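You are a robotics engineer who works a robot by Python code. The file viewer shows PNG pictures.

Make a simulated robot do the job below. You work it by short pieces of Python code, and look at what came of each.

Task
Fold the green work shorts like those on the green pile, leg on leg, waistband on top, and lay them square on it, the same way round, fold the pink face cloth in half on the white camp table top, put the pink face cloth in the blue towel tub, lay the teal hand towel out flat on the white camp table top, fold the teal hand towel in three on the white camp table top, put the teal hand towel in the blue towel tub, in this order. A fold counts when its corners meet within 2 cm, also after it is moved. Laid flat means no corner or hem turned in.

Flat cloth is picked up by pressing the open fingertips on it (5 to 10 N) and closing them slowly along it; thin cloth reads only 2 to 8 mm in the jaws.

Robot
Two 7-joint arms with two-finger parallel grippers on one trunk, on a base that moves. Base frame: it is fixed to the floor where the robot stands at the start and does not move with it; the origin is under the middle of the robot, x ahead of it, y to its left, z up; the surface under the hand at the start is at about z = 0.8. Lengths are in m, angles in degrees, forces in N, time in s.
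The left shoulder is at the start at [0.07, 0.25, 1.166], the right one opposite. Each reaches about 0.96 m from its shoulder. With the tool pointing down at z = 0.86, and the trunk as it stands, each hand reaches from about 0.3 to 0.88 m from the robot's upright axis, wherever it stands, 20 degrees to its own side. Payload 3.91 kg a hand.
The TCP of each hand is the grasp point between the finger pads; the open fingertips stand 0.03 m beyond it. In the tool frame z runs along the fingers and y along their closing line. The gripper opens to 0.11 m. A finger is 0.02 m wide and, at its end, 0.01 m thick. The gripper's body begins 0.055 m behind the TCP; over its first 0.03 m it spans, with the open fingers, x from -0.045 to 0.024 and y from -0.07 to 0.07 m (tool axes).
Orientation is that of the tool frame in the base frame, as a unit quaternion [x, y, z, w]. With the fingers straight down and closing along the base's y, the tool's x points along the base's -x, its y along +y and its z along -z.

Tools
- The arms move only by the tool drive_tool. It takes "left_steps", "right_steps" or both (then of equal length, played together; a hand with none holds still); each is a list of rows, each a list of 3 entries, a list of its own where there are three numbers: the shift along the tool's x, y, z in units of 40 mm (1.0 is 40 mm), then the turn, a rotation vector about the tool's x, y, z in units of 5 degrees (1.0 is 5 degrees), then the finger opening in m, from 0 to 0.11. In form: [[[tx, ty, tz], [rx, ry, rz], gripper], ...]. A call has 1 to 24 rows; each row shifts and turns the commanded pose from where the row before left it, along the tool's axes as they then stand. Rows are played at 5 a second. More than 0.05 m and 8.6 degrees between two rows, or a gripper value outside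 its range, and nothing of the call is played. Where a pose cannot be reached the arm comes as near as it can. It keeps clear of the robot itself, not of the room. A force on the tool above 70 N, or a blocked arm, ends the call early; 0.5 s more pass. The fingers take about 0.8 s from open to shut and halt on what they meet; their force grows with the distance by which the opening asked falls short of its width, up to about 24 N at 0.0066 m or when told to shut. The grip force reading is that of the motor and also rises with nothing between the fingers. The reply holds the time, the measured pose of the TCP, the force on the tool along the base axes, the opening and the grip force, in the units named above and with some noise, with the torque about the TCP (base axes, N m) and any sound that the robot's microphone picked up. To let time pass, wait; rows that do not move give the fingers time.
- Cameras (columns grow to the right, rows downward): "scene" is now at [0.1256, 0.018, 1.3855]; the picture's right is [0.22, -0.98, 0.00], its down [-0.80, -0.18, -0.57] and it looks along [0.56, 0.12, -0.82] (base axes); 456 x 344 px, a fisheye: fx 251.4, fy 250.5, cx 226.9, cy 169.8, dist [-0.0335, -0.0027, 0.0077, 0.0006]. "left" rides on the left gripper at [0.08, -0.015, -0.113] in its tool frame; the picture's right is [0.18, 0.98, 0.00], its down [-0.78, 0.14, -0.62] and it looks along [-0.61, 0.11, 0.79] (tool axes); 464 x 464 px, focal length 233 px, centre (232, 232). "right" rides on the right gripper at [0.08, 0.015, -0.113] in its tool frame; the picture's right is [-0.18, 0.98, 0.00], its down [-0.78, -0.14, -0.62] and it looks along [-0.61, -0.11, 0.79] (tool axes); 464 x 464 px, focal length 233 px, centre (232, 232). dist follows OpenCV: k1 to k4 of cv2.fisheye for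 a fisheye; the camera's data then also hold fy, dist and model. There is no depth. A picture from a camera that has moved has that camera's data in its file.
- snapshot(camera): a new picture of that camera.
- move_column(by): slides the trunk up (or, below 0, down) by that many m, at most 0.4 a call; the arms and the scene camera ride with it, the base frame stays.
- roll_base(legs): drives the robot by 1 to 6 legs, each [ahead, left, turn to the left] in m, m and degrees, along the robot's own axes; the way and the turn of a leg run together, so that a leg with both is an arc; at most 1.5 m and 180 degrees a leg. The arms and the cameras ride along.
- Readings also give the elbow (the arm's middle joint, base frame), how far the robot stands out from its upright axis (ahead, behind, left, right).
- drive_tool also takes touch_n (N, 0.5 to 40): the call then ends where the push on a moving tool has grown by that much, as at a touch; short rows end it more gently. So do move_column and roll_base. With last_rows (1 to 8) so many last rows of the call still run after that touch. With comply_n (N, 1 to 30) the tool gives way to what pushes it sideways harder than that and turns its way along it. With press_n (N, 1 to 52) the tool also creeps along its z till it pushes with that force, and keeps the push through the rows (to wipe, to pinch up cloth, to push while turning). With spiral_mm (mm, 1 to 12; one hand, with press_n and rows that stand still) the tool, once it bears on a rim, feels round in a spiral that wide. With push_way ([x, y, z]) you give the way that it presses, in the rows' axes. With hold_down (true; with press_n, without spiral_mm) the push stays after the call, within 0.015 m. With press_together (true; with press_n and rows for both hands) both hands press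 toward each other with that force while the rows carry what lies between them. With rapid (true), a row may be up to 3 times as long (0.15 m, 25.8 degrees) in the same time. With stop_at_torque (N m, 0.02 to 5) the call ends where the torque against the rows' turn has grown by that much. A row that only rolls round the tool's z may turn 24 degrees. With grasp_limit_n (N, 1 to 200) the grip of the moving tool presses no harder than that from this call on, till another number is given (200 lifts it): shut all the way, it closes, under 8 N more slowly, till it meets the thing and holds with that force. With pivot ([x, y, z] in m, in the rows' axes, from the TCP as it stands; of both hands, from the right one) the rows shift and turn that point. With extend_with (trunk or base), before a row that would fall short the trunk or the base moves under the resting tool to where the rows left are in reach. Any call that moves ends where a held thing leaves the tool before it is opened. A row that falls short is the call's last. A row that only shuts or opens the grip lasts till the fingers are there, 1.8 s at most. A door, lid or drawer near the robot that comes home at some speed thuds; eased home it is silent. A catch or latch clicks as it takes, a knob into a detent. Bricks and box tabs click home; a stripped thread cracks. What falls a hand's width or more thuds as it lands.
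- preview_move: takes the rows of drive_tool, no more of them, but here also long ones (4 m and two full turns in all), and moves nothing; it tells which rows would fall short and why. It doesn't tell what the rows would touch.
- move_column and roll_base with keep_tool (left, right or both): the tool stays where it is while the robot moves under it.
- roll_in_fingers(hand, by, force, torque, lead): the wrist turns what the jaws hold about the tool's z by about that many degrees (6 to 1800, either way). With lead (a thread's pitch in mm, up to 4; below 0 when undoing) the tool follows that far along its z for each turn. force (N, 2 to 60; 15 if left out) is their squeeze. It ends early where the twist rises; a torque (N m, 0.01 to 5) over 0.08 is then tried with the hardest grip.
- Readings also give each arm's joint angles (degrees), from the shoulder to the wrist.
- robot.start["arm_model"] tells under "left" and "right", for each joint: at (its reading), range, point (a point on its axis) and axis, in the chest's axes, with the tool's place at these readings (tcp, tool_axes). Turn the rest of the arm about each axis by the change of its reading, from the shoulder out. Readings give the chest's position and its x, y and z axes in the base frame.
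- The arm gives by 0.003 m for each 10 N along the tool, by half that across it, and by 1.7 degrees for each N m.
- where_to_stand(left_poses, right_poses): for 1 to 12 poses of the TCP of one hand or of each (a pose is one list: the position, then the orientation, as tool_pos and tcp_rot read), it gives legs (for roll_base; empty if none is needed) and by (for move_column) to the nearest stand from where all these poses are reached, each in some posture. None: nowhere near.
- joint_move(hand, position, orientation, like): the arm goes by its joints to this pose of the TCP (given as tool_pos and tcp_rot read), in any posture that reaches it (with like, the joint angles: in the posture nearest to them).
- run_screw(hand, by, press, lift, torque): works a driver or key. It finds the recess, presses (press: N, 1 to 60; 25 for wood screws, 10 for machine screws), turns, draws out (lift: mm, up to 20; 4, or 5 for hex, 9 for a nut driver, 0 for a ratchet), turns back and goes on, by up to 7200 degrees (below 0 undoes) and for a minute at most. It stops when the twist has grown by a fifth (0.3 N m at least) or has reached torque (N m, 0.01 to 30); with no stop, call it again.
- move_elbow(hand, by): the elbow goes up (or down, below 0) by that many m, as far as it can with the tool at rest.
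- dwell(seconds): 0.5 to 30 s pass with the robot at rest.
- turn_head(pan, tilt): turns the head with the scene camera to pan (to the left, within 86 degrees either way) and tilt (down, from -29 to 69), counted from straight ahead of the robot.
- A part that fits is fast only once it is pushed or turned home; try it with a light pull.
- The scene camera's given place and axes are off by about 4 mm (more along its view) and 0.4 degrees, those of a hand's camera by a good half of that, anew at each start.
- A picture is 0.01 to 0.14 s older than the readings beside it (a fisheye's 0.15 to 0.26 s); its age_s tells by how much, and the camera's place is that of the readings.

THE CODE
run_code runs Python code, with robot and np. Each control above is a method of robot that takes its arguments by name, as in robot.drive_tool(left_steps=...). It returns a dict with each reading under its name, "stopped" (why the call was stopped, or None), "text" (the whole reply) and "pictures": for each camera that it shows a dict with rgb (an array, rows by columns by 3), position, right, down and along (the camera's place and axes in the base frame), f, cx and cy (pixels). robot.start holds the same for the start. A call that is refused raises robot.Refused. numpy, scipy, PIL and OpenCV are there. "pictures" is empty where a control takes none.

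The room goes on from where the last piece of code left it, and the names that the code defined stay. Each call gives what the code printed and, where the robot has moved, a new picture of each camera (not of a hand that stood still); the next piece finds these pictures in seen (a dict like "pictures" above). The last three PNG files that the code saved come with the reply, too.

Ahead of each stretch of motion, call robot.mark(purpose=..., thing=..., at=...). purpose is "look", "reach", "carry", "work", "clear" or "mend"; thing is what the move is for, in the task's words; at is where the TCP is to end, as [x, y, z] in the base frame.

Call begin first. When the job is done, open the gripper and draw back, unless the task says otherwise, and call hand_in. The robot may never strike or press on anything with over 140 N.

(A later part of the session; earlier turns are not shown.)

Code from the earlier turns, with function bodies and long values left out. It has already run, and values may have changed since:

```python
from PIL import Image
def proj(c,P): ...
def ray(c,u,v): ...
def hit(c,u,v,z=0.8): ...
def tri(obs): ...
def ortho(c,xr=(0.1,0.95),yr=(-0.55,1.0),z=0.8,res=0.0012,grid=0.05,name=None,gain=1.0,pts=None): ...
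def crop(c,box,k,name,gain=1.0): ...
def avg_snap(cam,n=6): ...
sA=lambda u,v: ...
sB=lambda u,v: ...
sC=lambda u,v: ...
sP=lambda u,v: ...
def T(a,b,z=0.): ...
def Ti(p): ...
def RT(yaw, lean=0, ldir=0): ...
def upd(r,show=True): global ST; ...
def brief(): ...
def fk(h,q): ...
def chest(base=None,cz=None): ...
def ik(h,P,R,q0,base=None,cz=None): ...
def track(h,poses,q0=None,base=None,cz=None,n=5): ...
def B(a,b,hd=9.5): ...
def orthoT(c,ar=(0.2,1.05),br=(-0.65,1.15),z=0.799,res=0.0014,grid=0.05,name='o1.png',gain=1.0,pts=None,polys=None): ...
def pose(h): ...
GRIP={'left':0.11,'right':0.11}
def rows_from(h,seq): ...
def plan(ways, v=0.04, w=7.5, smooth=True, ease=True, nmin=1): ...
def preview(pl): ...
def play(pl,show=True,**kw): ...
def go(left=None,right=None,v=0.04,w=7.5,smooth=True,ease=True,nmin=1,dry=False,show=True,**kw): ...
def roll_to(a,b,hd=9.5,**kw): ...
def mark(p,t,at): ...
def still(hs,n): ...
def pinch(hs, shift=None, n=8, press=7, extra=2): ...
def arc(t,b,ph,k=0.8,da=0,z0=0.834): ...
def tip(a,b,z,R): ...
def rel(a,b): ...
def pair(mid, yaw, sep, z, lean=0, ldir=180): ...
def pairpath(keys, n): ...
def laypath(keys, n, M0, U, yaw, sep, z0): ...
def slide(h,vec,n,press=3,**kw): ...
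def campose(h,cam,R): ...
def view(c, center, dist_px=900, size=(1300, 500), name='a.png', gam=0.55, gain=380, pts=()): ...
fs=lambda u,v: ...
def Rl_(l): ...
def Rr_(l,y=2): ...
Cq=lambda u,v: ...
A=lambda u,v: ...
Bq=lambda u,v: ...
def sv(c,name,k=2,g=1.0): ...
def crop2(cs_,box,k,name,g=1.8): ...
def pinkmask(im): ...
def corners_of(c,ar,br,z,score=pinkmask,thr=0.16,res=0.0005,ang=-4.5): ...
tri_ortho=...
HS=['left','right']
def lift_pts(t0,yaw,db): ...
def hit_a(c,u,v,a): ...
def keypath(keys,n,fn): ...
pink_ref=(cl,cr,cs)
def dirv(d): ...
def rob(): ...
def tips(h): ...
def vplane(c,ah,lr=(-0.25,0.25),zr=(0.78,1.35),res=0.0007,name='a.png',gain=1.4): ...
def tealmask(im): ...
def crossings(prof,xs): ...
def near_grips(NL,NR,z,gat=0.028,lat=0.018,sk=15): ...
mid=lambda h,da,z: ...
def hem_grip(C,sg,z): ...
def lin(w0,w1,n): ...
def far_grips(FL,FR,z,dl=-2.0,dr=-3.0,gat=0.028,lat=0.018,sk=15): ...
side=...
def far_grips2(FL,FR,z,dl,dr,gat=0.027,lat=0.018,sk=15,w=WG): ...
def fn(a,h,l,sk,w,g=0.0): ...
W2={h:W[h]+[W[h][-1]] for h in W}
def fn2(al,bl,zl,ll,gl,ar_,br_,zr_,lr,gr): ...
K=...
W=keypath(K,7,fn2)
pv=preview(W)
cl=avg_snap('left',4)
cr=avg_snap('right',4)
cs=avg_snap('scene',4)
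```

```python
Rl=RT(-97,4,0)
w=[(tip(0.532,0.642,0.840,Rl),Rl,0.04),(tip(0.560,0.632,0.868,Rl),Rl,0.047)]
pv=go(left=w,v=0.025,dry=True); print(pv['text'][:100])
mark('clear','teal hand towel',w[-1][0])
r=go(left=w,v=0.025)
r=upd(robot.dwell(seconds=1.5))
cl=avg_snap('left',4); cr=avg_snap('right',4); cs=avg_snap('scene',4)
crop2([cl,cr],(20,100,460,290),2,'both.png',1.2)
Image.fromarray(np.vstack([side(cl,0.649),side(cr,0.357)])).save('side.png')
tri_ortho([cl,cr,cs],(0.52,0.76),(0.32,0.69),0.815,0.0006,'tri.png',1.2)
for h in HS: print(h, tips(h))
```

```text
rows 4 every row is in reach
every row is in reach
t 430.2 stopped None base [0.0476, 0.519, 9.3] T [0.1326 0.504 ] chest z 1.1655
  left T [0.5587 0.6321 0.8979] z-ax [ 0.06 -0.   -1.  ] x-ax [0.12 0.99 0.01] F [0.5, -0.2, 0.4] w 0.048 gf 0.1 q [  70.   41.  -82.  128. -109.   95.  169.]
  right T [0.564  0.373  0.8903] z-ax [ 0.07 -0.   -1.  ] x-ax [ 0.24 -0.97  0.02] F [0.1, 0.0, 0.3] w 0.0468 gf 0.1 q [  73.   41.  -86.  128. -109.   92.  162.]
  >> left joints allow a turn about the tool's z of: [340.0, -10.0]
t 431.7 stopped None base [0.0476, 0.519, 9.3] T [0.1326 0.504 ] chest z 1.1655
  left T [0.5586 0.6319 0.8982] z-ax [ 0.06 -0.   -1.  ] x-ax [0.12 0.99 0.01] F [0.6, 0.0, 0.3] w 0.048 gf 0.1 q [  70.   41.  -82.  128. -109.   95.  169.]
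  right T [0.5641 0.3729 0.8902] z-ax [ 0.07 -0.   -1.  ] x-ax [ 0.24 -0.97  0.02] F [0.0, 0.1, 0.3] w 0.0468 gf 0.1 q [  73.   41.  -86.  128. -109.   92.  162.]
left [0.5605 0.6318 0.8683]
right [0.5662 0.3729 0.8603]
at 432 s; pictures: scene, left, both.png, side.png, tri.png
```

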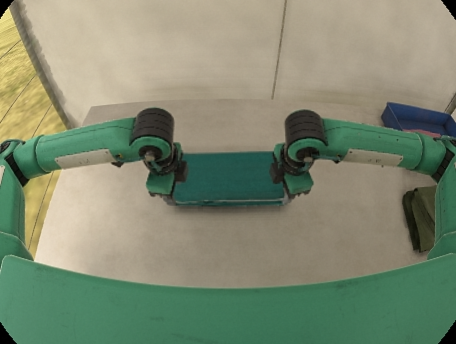

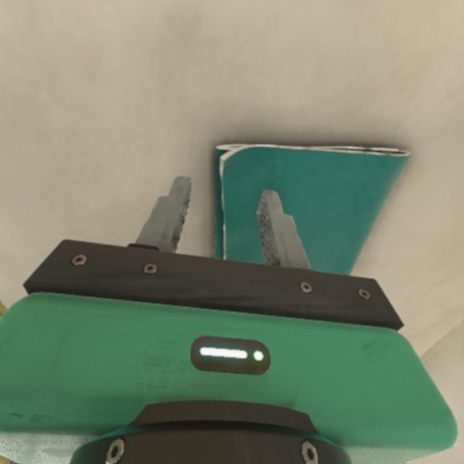

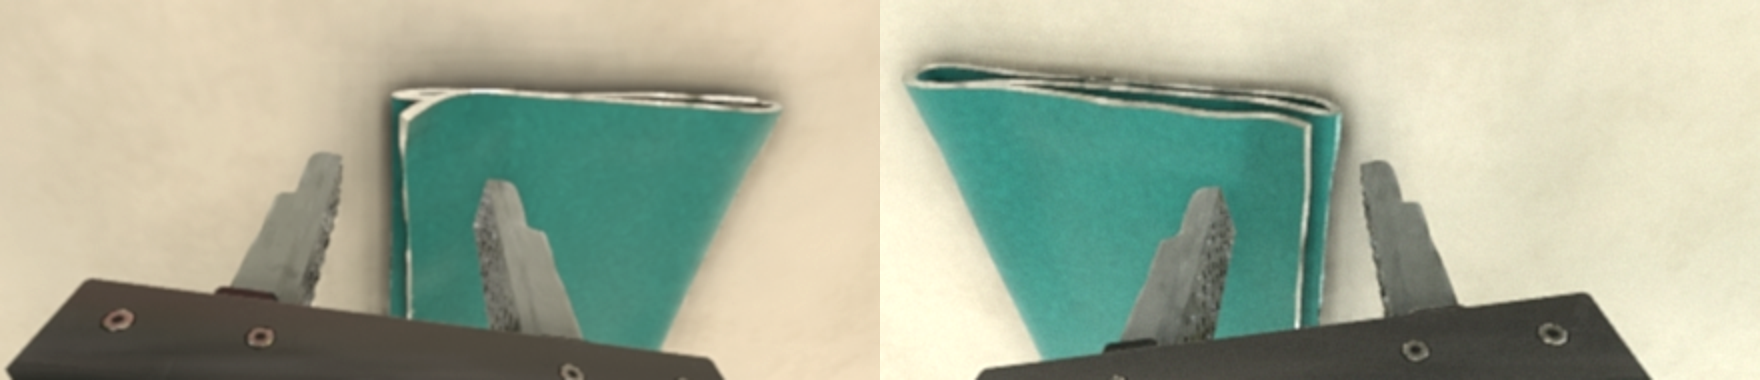

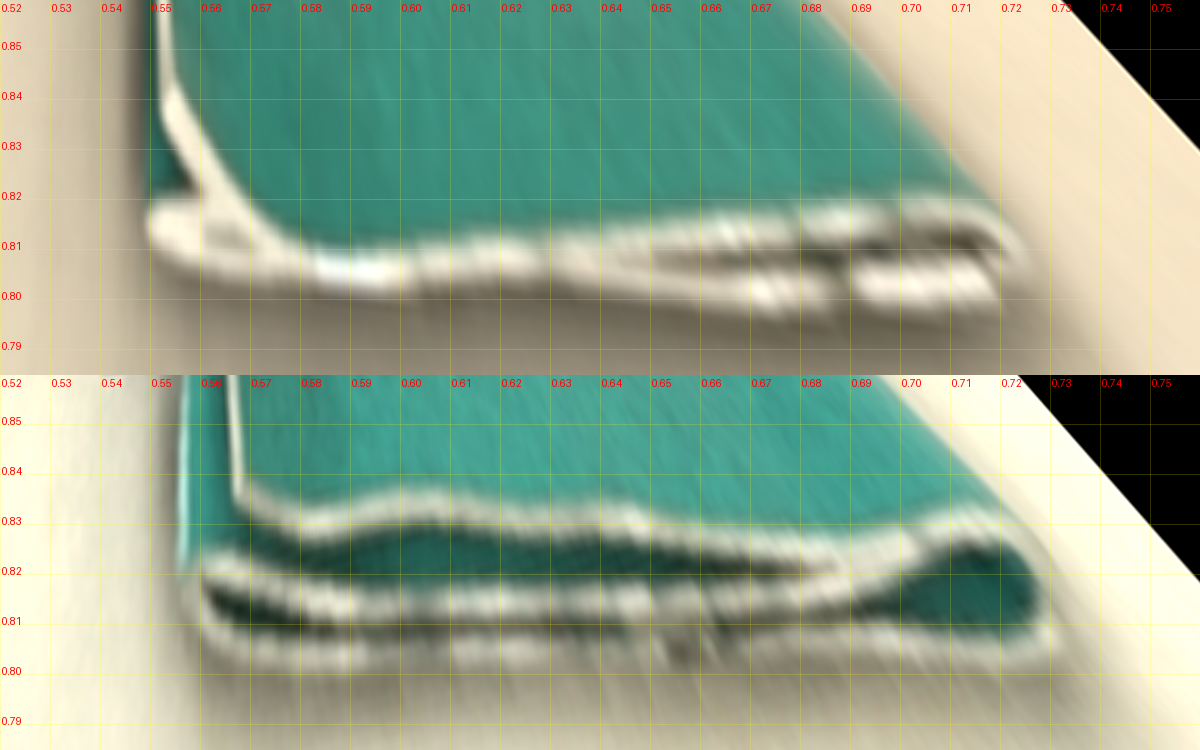

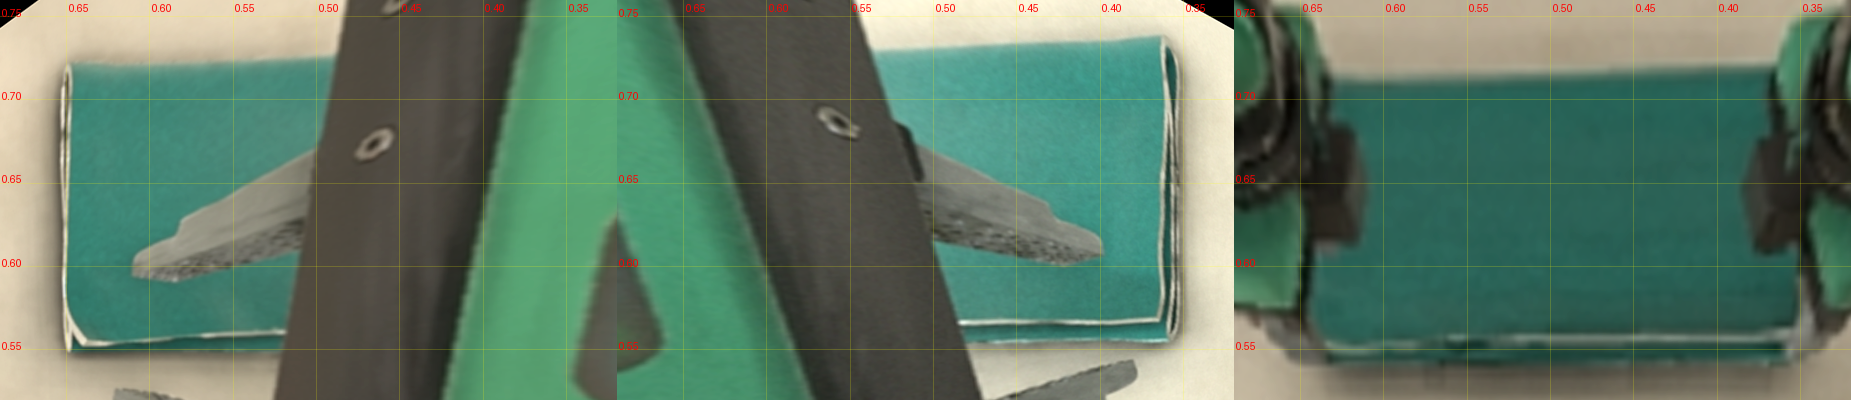

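```python
def fl(a,b,z,l,g):
    R=RT(-97,l,0); return {'left':(tip(a,b,z,R),R,g)}
K=[[0,0.5605,0.632,0.868,4,0.047],[1,0.548,0.640,0.840,1,0.047],[2,0.532,0.643,0.823,-2,0.047],[2.5,0.5265,0.643,0.8175,-3,0.047]]
W=keypath(K,7,fl)
pv=preview(W); print(pv['text'][:100])
mark('work','teal hand towel',W['left'][-1][0])
r=play(W)
r=upd(robot.drive_tool(**still(['left'],5),press_n=6))
cl=avg_snap('left',4)
crop2([cl],(150,110,350,260),5,'both.png',1.2)
Image.fromarray(side(cl,0.649)).save('side.png')
print(tips('left'))
```

```text
rows 7 every row is in reach
every row is in reach
t 433.5 stopped None base [0.0476, 0.519, 9.3] T [0.1326 0.504 ] chest z 1.1653
  left T [0.5288 0.6435 0.8466] z-ax [-0.05 -0.   -1.  ] x-ax [ 0.12  0.99 -0.01] F [0.6, 0.3, 0.3] w 0.048 gf 0.1 q [  65.   43.  -86.  128. -110.   91.  167.]
  right T [0.5641 0.373  0.8902] z-ax [ 0.07 -0.   -1.  ] x-ax [ 0.24 -0.97  0.02] F [0.1, 0.1, 0.2] w 0.0468 gf 0.1 q [  73.   41.  -86.  128. -109.   92.  162.]
  >> left joints allow a turn about the tool's z of: [340.0, -10.0]
t 434.9 stopped None base [0.0476, 0.519, 9.3] T [0.1326 0.504 ] chest z 1.1653
  left T [0.5278 0.6433 0.8406] z-ax [-0.05 -0.   -1.  ] x-ax [ 0.12  0.99 -0.01] F [1.2, 0.0, 2.4] w 0.048 gf 0.3 q [  64.   43.  -86.  128. -110.   91.  167.]
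  right T [0.5641 0.373  0.8902] z-ax [ 0.07 -0.   -1.  ] x-ax [ 0.24 -0.97  0.02] F [0.2, 0.0, 0.4] w 0.0468 gf 0.0 q [  73.   41.  -86.  128. -109.   92.  162.]
  >> left joints allow a turn about the tool's z of: [340.0, -10.0]
[0.5264 0.6432 0.8106]
at 435 s; pictures: scene, left, both.png, side.png
```

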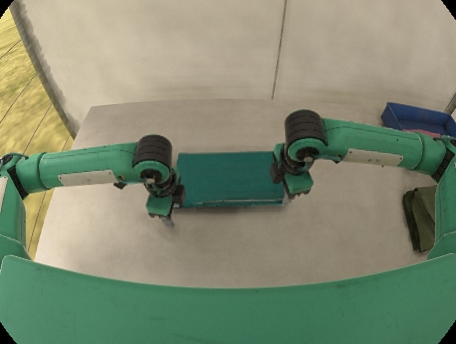

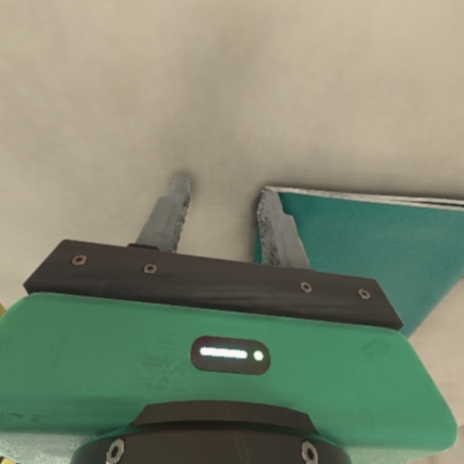

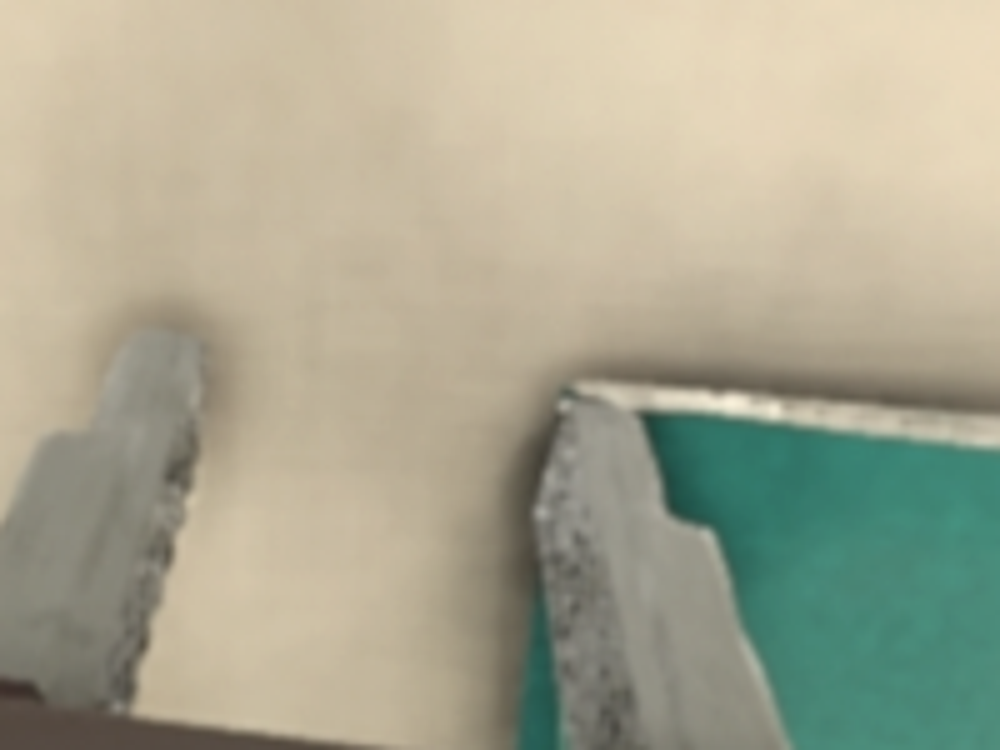

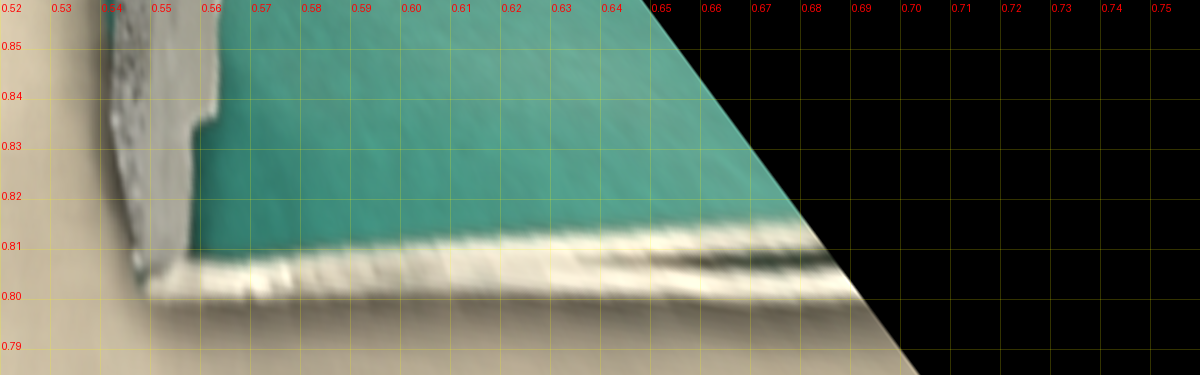

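```python
K=[[0,0.5265,0.643,0.8106,-3,0.047],[1,0.528,0.643,0.832,-2,0.047],[2,0.545,0.634,0.853,2,0.047],[2.6,0.560,0.625,0.860,4,0.047]]
W=keypath(K,6,fl)
mark('clear','teal hand towel',W['left'][-1][0])
r=play(W,False)
r=upd(robot.dwell(seconds=1.5))
cl=avg_snap('left',4); cr=avg_snap('right',4); cs=avg_snap('scene',4)
crop2([cl,cr],(150,100,330,220),5,'both.png',1.2)
Image.fromarray(np.vstack([side(cl,0.650),side(cr,0.357)])).save('side.png')
tri_ortho([cl,cr,cs],(0.52,0.76),(0.32,0.69),0.815,0.0006,'tri.png',1.2)
```

```text
t 438.2 stopped None base [0.0476, 0.519, 9.3] T [0.1326 0.504 ] chest z 1.1653
  left T [0.5579 0.6245 0.8893] z-ax [ 0.07  0.01 -1.  ] x-ax [0.13 0.99 0.01] F [0.7, -0.2, 0.1] w 0.048 gf 0.1 q [  69.   40.  -83.  128. -110.   95.  169.]
  right T [0.5641 0.3729 0.8902] z-ax [ 0.07 -0.   -1.  ] x-ax [ 0.24 -0.97  0.02] F [0.0, 0.1, 0.3] w 0.0468 gf 0.1 q [  73.   41.  -86.  128. -109.   92.  162.]
at 438 s; pictures: scene, left, both.png, side.png, tri.png
```

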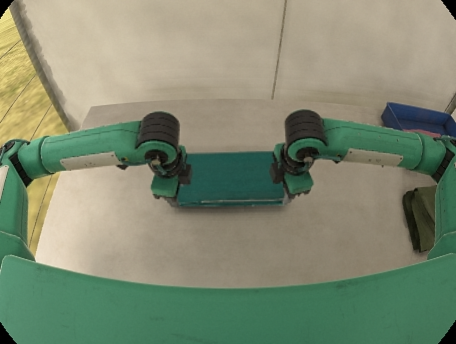

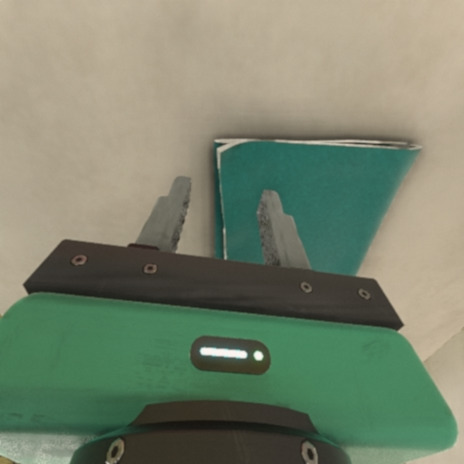

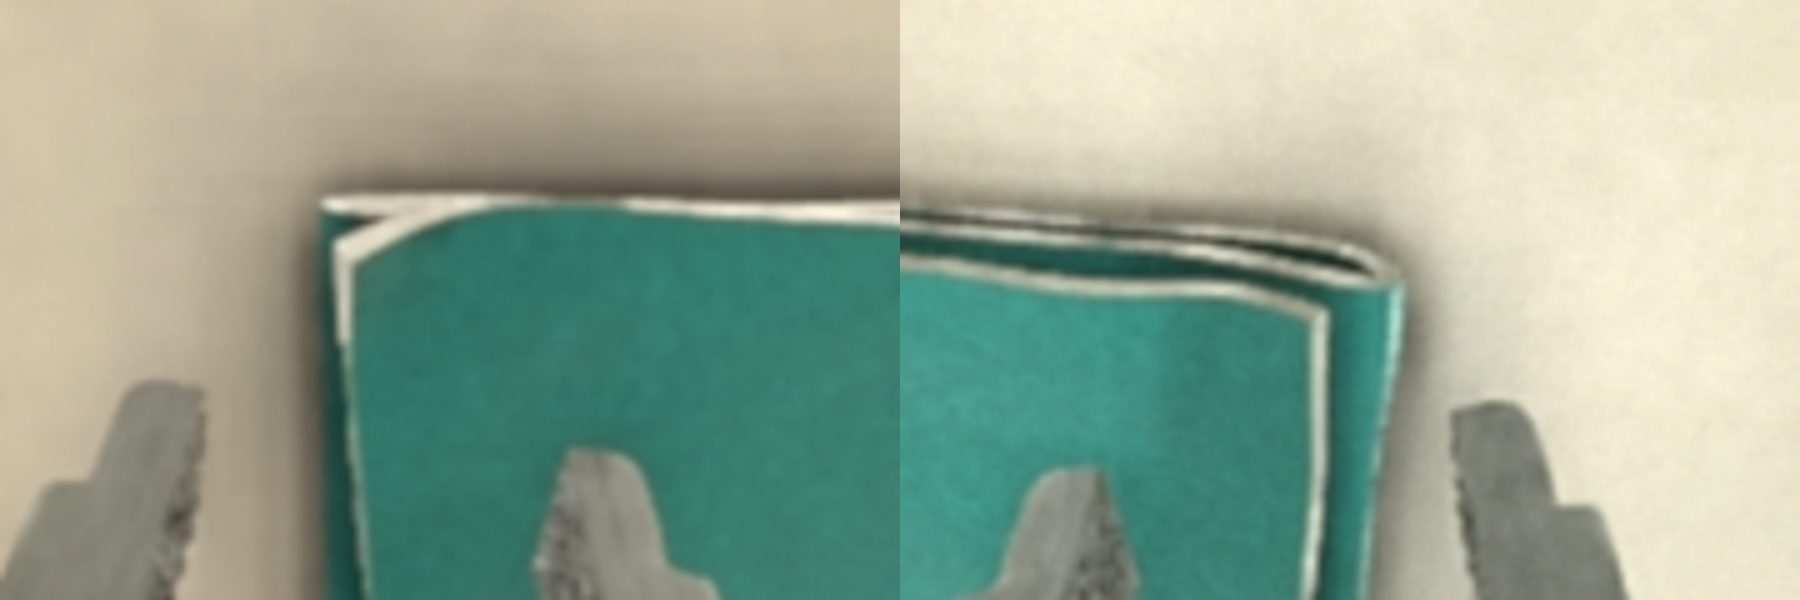

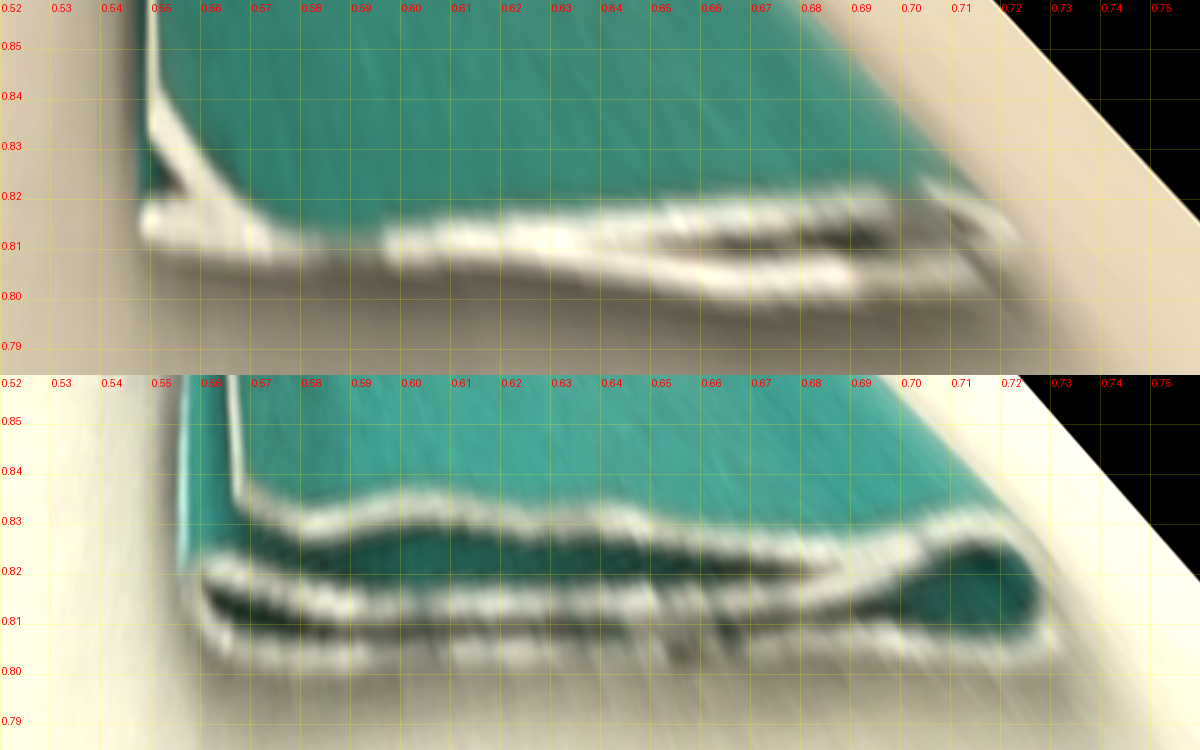

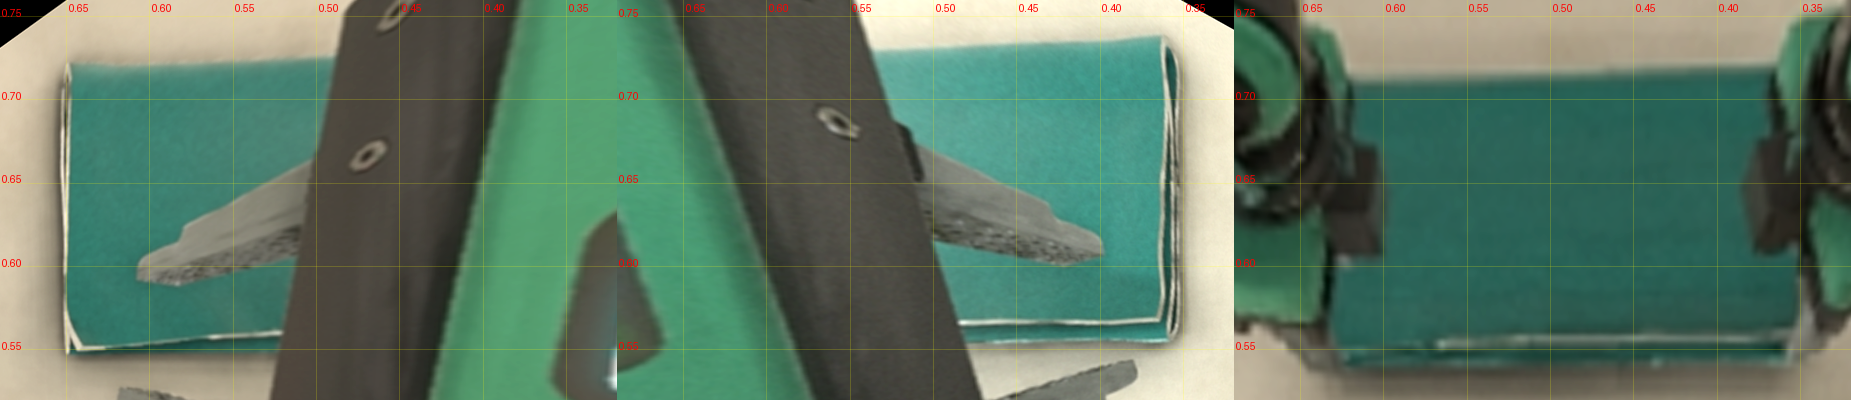

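```python
import os,glob,time
pl_,pr_,ps_=pink_ref
crop2([pl_,pr_],(0,0,464,464),2,'pk.png',1.2)
tri_ortho([pl_,pr_,ps_],(0.64,0.97),(-0.58,-0.10),0.812,0.0008,'pk2.png',1.2)
fs=sorted(glob.glob('*.png'),key=os.path.getmtime); print(os.getcwd(),[(f,int(time.time()-os.path.getmtime(f))) for f in fs])
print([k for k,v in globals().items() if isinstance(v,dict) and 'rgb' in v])
```

```text
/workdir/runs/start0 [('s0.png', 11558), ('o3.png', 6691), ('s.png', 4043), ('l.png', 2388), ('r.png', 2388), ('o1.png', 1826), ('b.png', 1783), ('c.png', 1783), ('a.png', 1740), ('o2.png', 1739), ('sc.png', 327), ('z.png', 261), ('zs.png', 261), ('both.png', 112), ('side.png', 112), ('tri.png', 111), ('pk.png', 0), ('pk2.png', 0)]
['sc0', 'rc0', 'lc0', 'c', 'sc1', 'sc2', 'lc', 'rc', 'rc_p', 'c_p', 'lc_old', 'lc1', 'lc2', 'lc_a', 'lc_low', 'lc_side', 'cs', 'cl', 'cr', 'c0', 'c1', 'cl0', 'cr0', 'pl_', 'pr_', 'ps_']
at 438 s; pictures: pk.png, pk2.png
```

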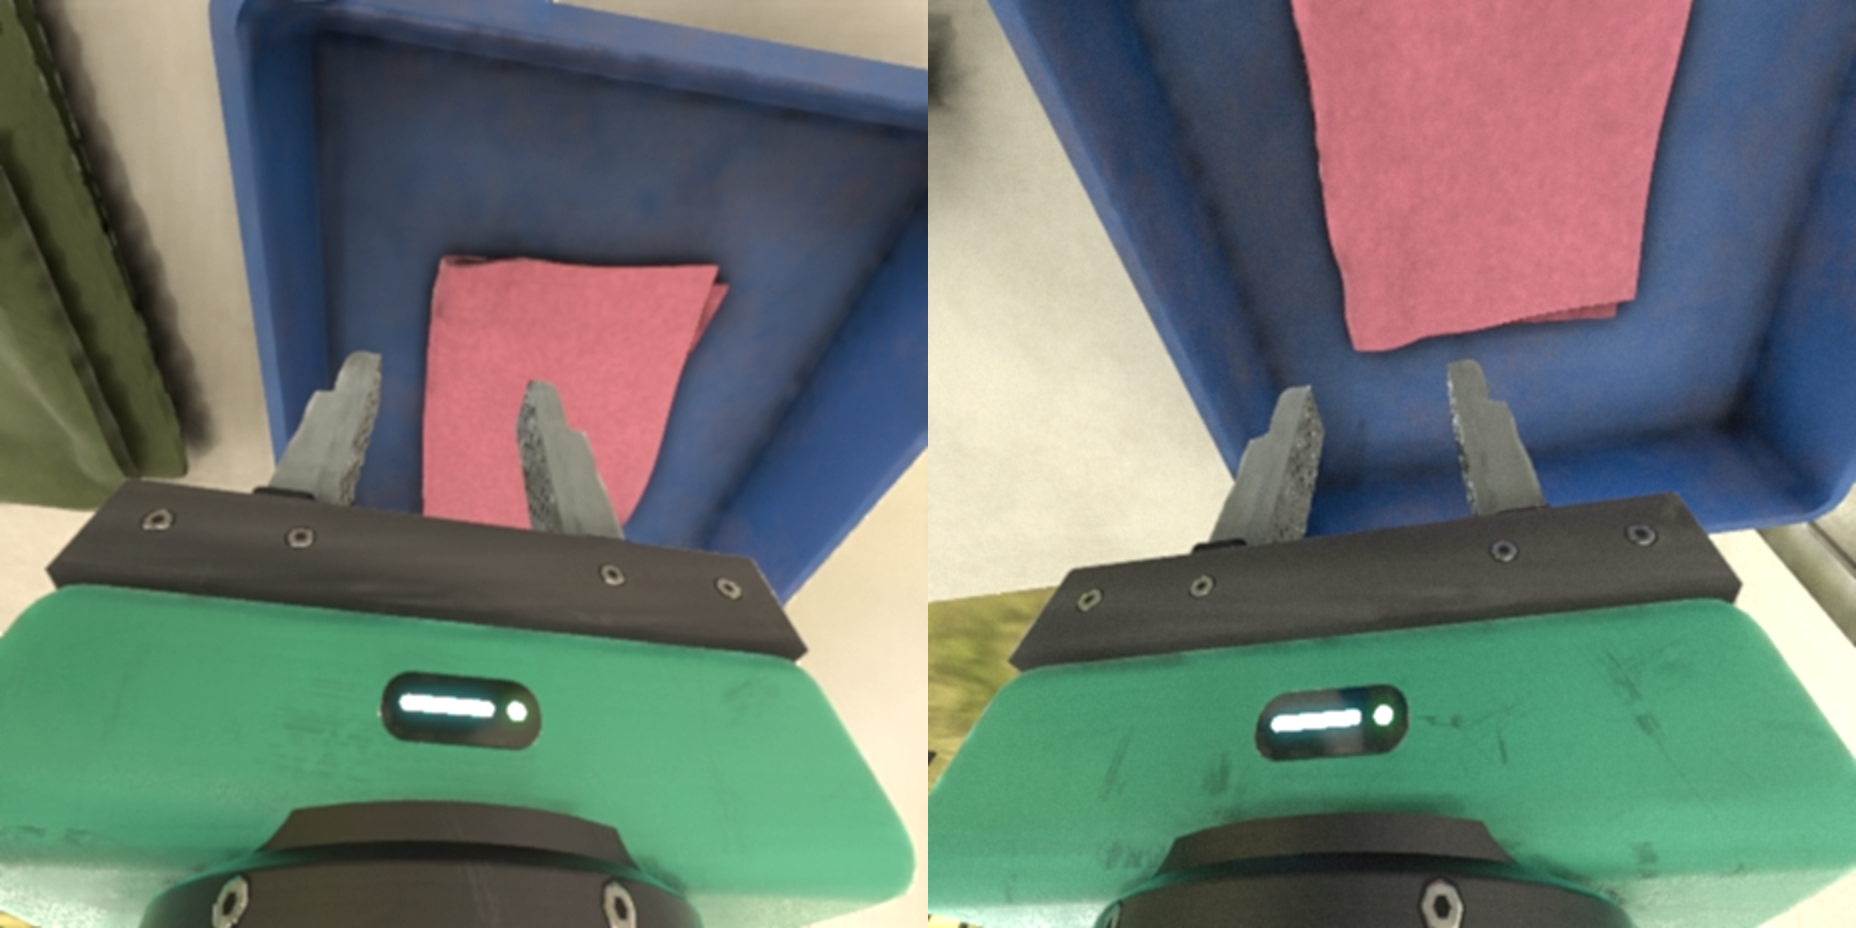

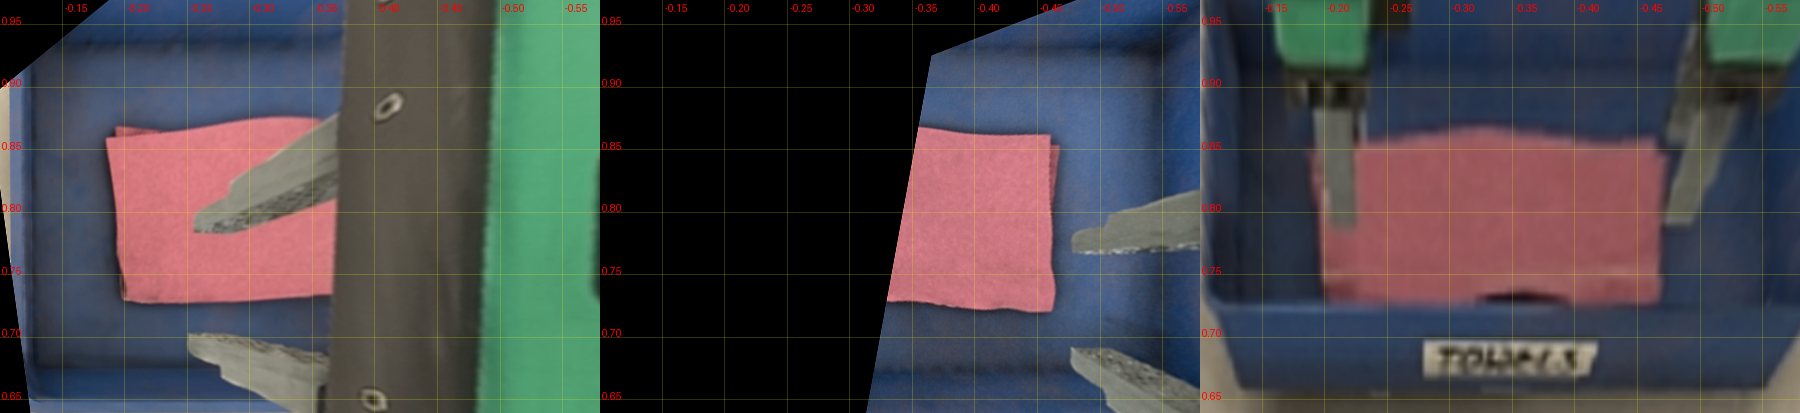

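```python
YL,YR=-94,-263
def fg(s,z,l,g=0.047):
    yl=-97+(YL+97)*s; yr=-256+(YR+256)*s
    Rl=RT(yl,l,0); Rr=RT(yr,l,0)
    return {'left':(tip(0.560+0.0045*s,0.625+0.005*s,z,Rl),Rl,g),'right':(tip(0.5662+0.0063*s,0.373+0.006*s,z,Rr),Rr,g)}
W=keypath([[0,0,0.860,4],[1,0.8,0.836,7],[2,1,0.8145,8]],5,fg)
pv=preview(W); print(pv['text'][:200])
if 'every row' in pv['text']:
    mark('reach','teal hand towel',W['left'][-1][0])
    r=play(W,False)
    r=upd(robot.drive_tool(**still(HS,6),press_n=5))
cl=avg_snap('left',4); cr=avg_snap('right',4)
crop2([cl,cr],(150,130,330,250),5,'both.png',1.2)
Image.fromarray(np.vstack([side(cl,0.650),side(cr,0.357)])).save('side.png')
for h in HS: print(h, tips(h))
```

```text
rows 5 every row is in reach
every row is in reach
t 441.1 stopped None base [0.0476, 0.519, 9.3] T [0.1326 0.504 ] chest z 1.1659
  left T [0.561  0.6297 0.8378] z-ax [ 0.14  0.   -0.99] x-ax [0.07 1.   0.01] F [0.4, 0.5, 2.6] w 0.048 gf 0.1 q [  65.   41.  -87.  127. -122.   90.  172.]
  right T [0.5692 0.379  0.8389] z-ax [ 0.14  0.01 -0.99] x-ax [ 0.13 -0.99  0.01] F [-0.4, -0.2, 2.3] w 0.0464 gf 0.2 q [  67.   40.  -89.  126. -120.   88.  169.]
  >> left joints allow a turn about the tool's z of: [360.0, -20.0] | right joints allow a turn about the tool's z of: [20.0, -360.0]
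left [0.5652 0.6298 0.8081]
right [0.5733 0.3791 0.8092]
at 441 s; pictures: scene, right, left, both.png, side.png
```

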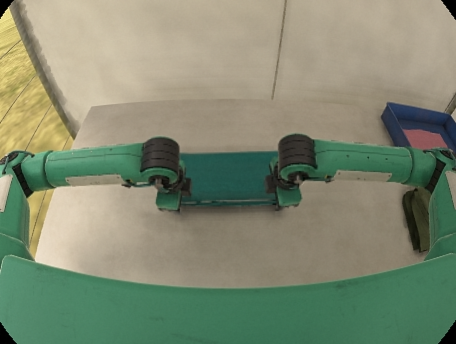

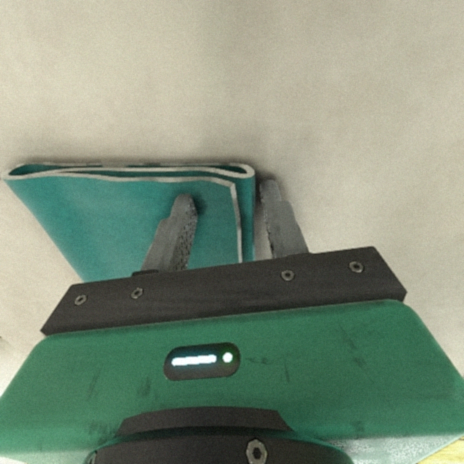

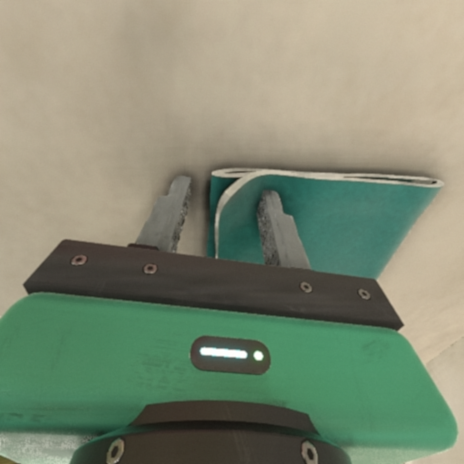

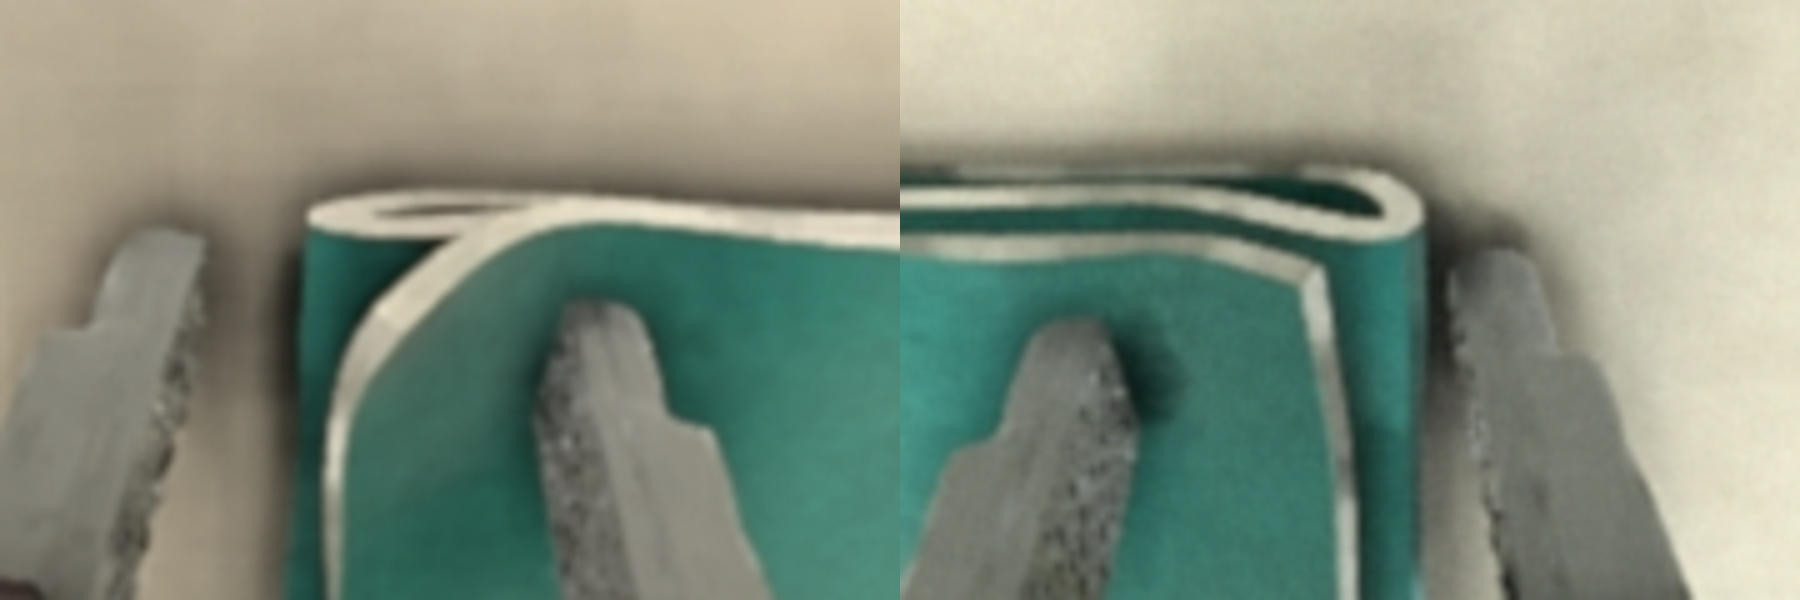

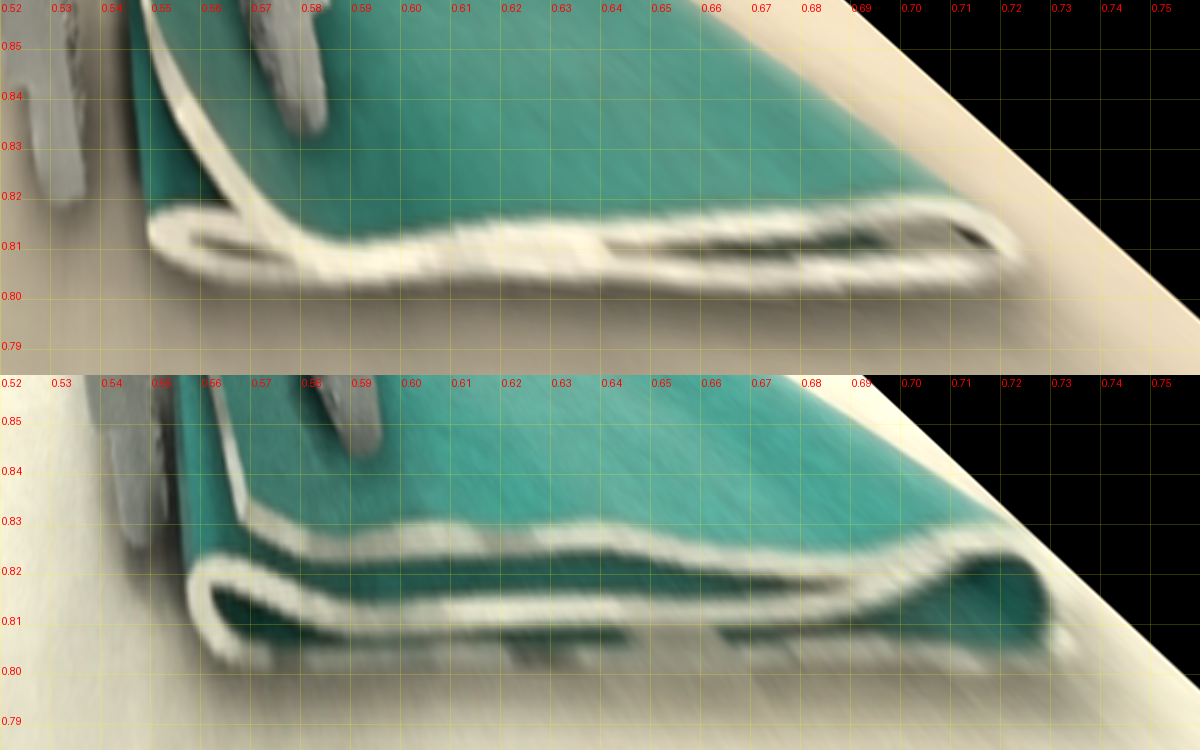

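```python
def close_to(gs,n,press=6,dl=None):
    kw={}
    for h,g1 in gs.items():
        P,R=pose(h); g0=GRIP[h]; y=R.apply([0,1,0]); sg=np.sign(y@T(1,0,0)); rows=[]; prev=g0
        for g in np.linspace(g0,g1,n+1)[1:]:
            rows.append([[0,float(sg*(prev-g)/2/0.04),0],[0,0,0],float(g)]); prev=g
        kw[h+'_steps']=rows; GRIP[h]=g1
    return upd(robot.drive_tool(**kw,press_n=press))
print(GRIP, T(1,0,0))
mark('reach','teal hand towel',tip(0.583,0.63,0.81,pose('left')[1]))
r=close_to({'left':0.029,'right':0.032},4)
cl=avg_snap('left',4); cr=avg_snap('right',4)
crop2([cl,cr],(150,130,330,250),5,'both.png',1.2)
Image.fromarray(np.vstack([side(cl,0.650),side(cr,0.357)])).save('side.png')
for h in HS: print(h, tips(h))
```

```text
{'left': 0.047, 'right': 0.047} [0.9863 0.165  0.    ]
t 442.4 stopped None base [0.0475, 0.519, 9.2] T [0.1325 0.504 ] chest z 1.1659
  left T [0.5702 0.6289 0.8381] z-ax [ 0.14 -0.   -0.99] x-ax [0.07 1.   0.01] F [-0.9, 0.0, 4.3] w 0.0269 gf 0.4 q [  65.   40.  -87.  126. -121.   90.  171.]
  right T [0.5757 0.3801 0.8383] z-ax [ 0.14  0.01 -0.99] x-ax [ 0.12 -0.99  0.01] F [-1.3, -0.6, 4.1] w 0.0312 gf 0.6 q [  67.   40.  -89.  125. -120.   88.  168.]
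  >> left joints allow a turn about the tool's z of: [360.0, -20.0] | right joints allow a turn about the tool's z of: [20.0, -360.0]
left [0.5744 0.6289 0.8084]
right [0.58   0.3803 0.8086]
at 442 s; pictures: scene, right, left, both.png, side.png
```

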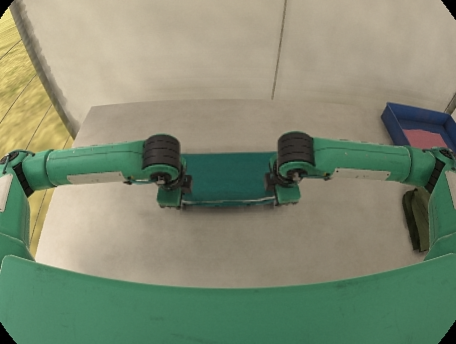

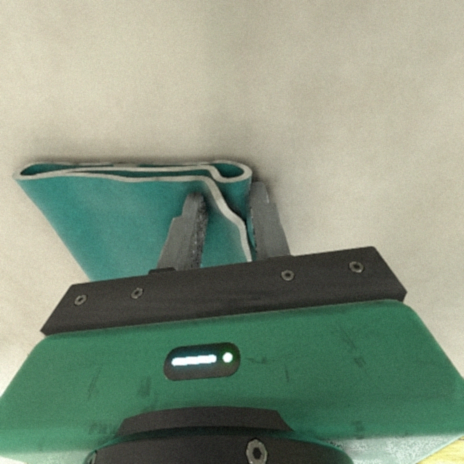

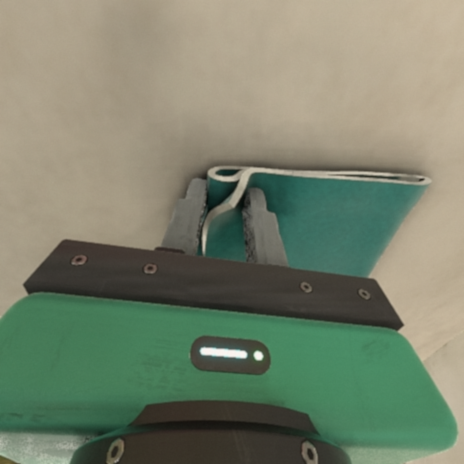

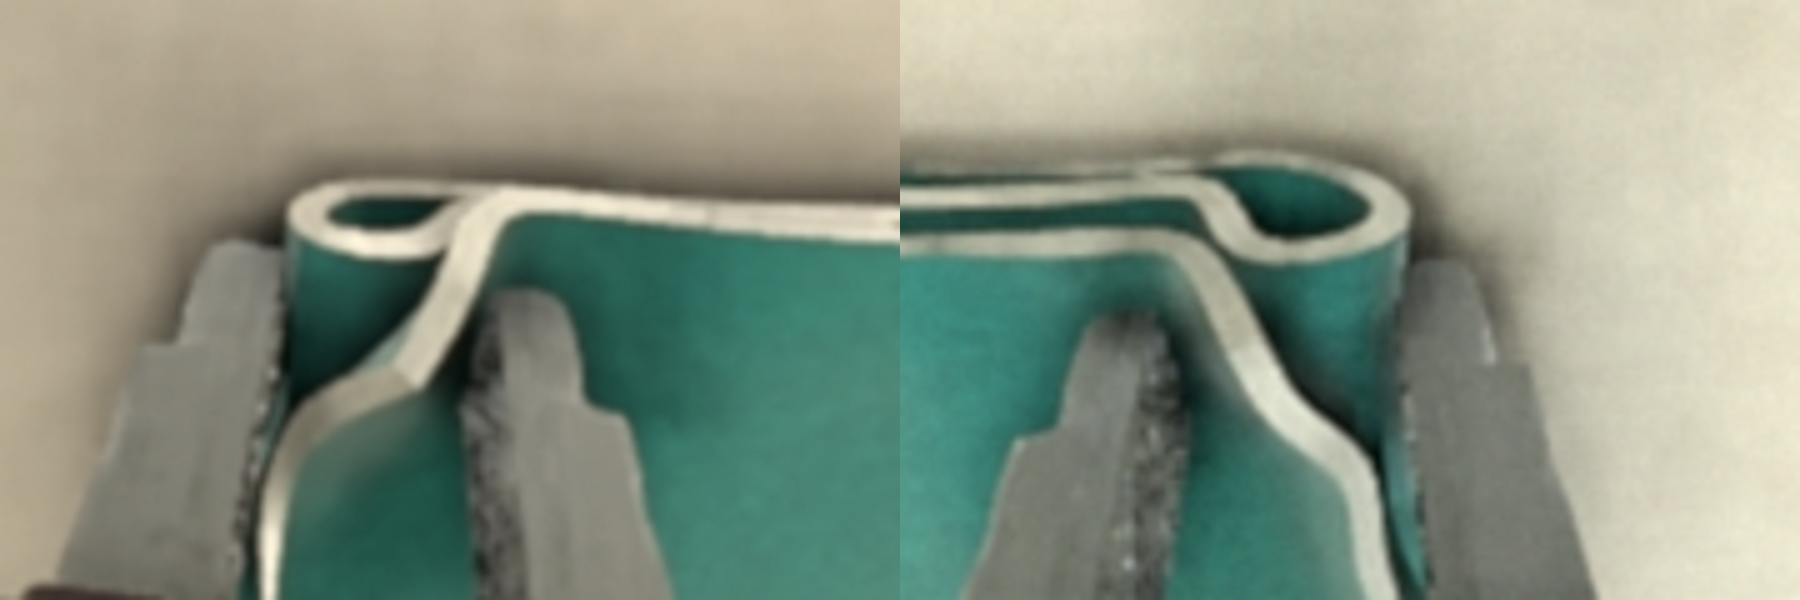

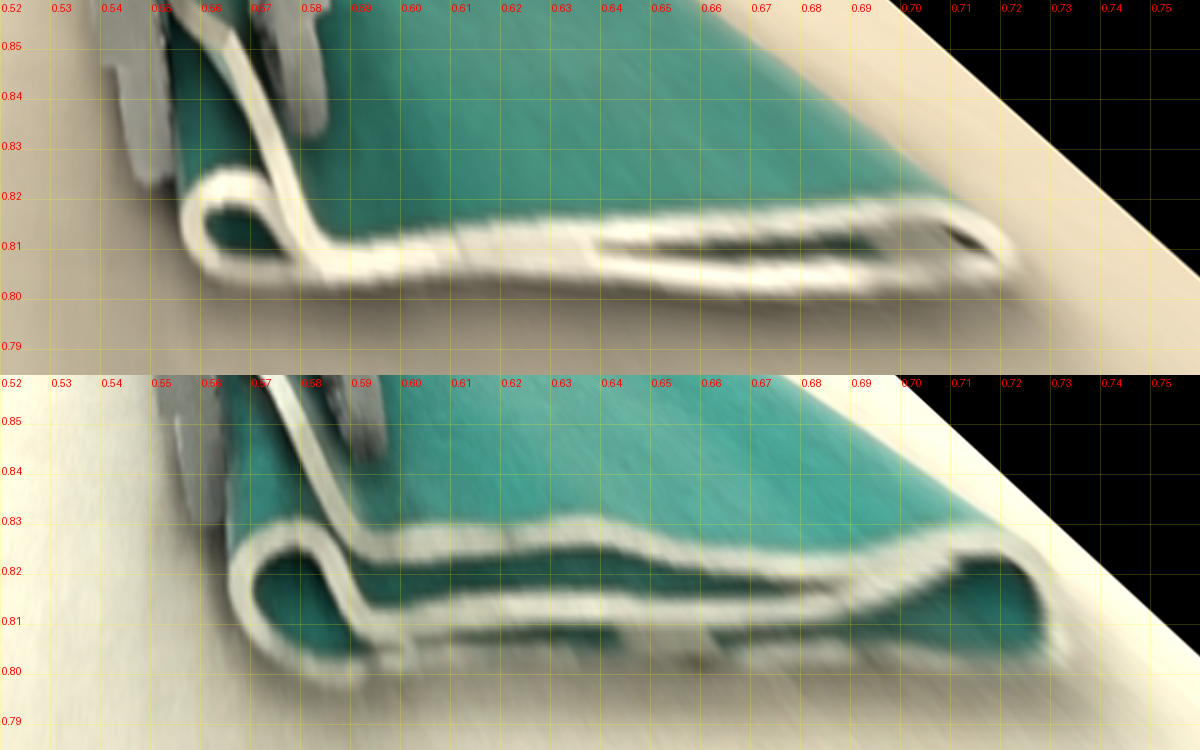

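```python
sh={h:T(1,0,0)*(GRIP[h]-0.010)/2 for h in HS}
kw={}
for h in HS:
    P,R=pose(h); g0=GRIP[h]; sg=np.sign(R.apply([0,1,0])@T(1,0,0)); rows=[]; prev=g0
    for g in np.linspace(g0,0.012,6)[1:]:
        rows.append([[0,float(sg*(prev-g)/2/0.04),0],[0,0,0],float(g)]); prev=g
    rows+=[[[0,float(sg*0.001/0.04),0],[0,0,0],0.0]]+[[[0,0,0],[0,0,0],0.0]]*2
    kw[h+'_steps']=rows; GRIP[h]=0.0
r=upd(robot.drive_tool(**kw,press_n=6))
cl=avg_snap('left',4); cr=avg_snap('right',4); cs=avg_snap('scene',4)
crop2([cl,cr],(150,130,330,250),5,'both.png',1.2)
Image.fromarray(np.vstack([side(cl,0.650),side(cr,0.357)])).save('side.png')
crop2([cs],(150,140,310,230),7,'zs.png',1.4)
for h in HS: print(h, tips(h))
```

```text
t 444.5 stopped None base [0.0476, 0.519, 9.3] T [0.1326 0.504 ] chest z 1.1658
  left T [0.5797 0.6279 0.8388] z-ax [ 0.15 -0.01 -0.99] x-ax [0.06 1.   0.  ] F [-0.3, -1.0, 5.7] w 0.0137 gf 24.2 q [  65.   40.  -86.  124. -121.   89.  170.]
  right T [0.587  0.3822 0.8399] z-ax [ 0.14 -0.   -0.99] x-ax [ 0.12 -0.99  0.02] F [-1.8, 1.0, 5.5] w 0.009 gf 12.6 q [  68.   39.  -88.  122. -119.   88.  167.]
  >> left joints allow a turn about the tool's z of: [360.0, -20.0] | right joints allow a turn about the tool's z of: [30.0, -360.0]
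left [0.5841 0.6278 0.8091]
right [0.5911 0.3821 0.8102]
at 445 s; pictures: scene, right, left, both.png, side.png, zs.png
```

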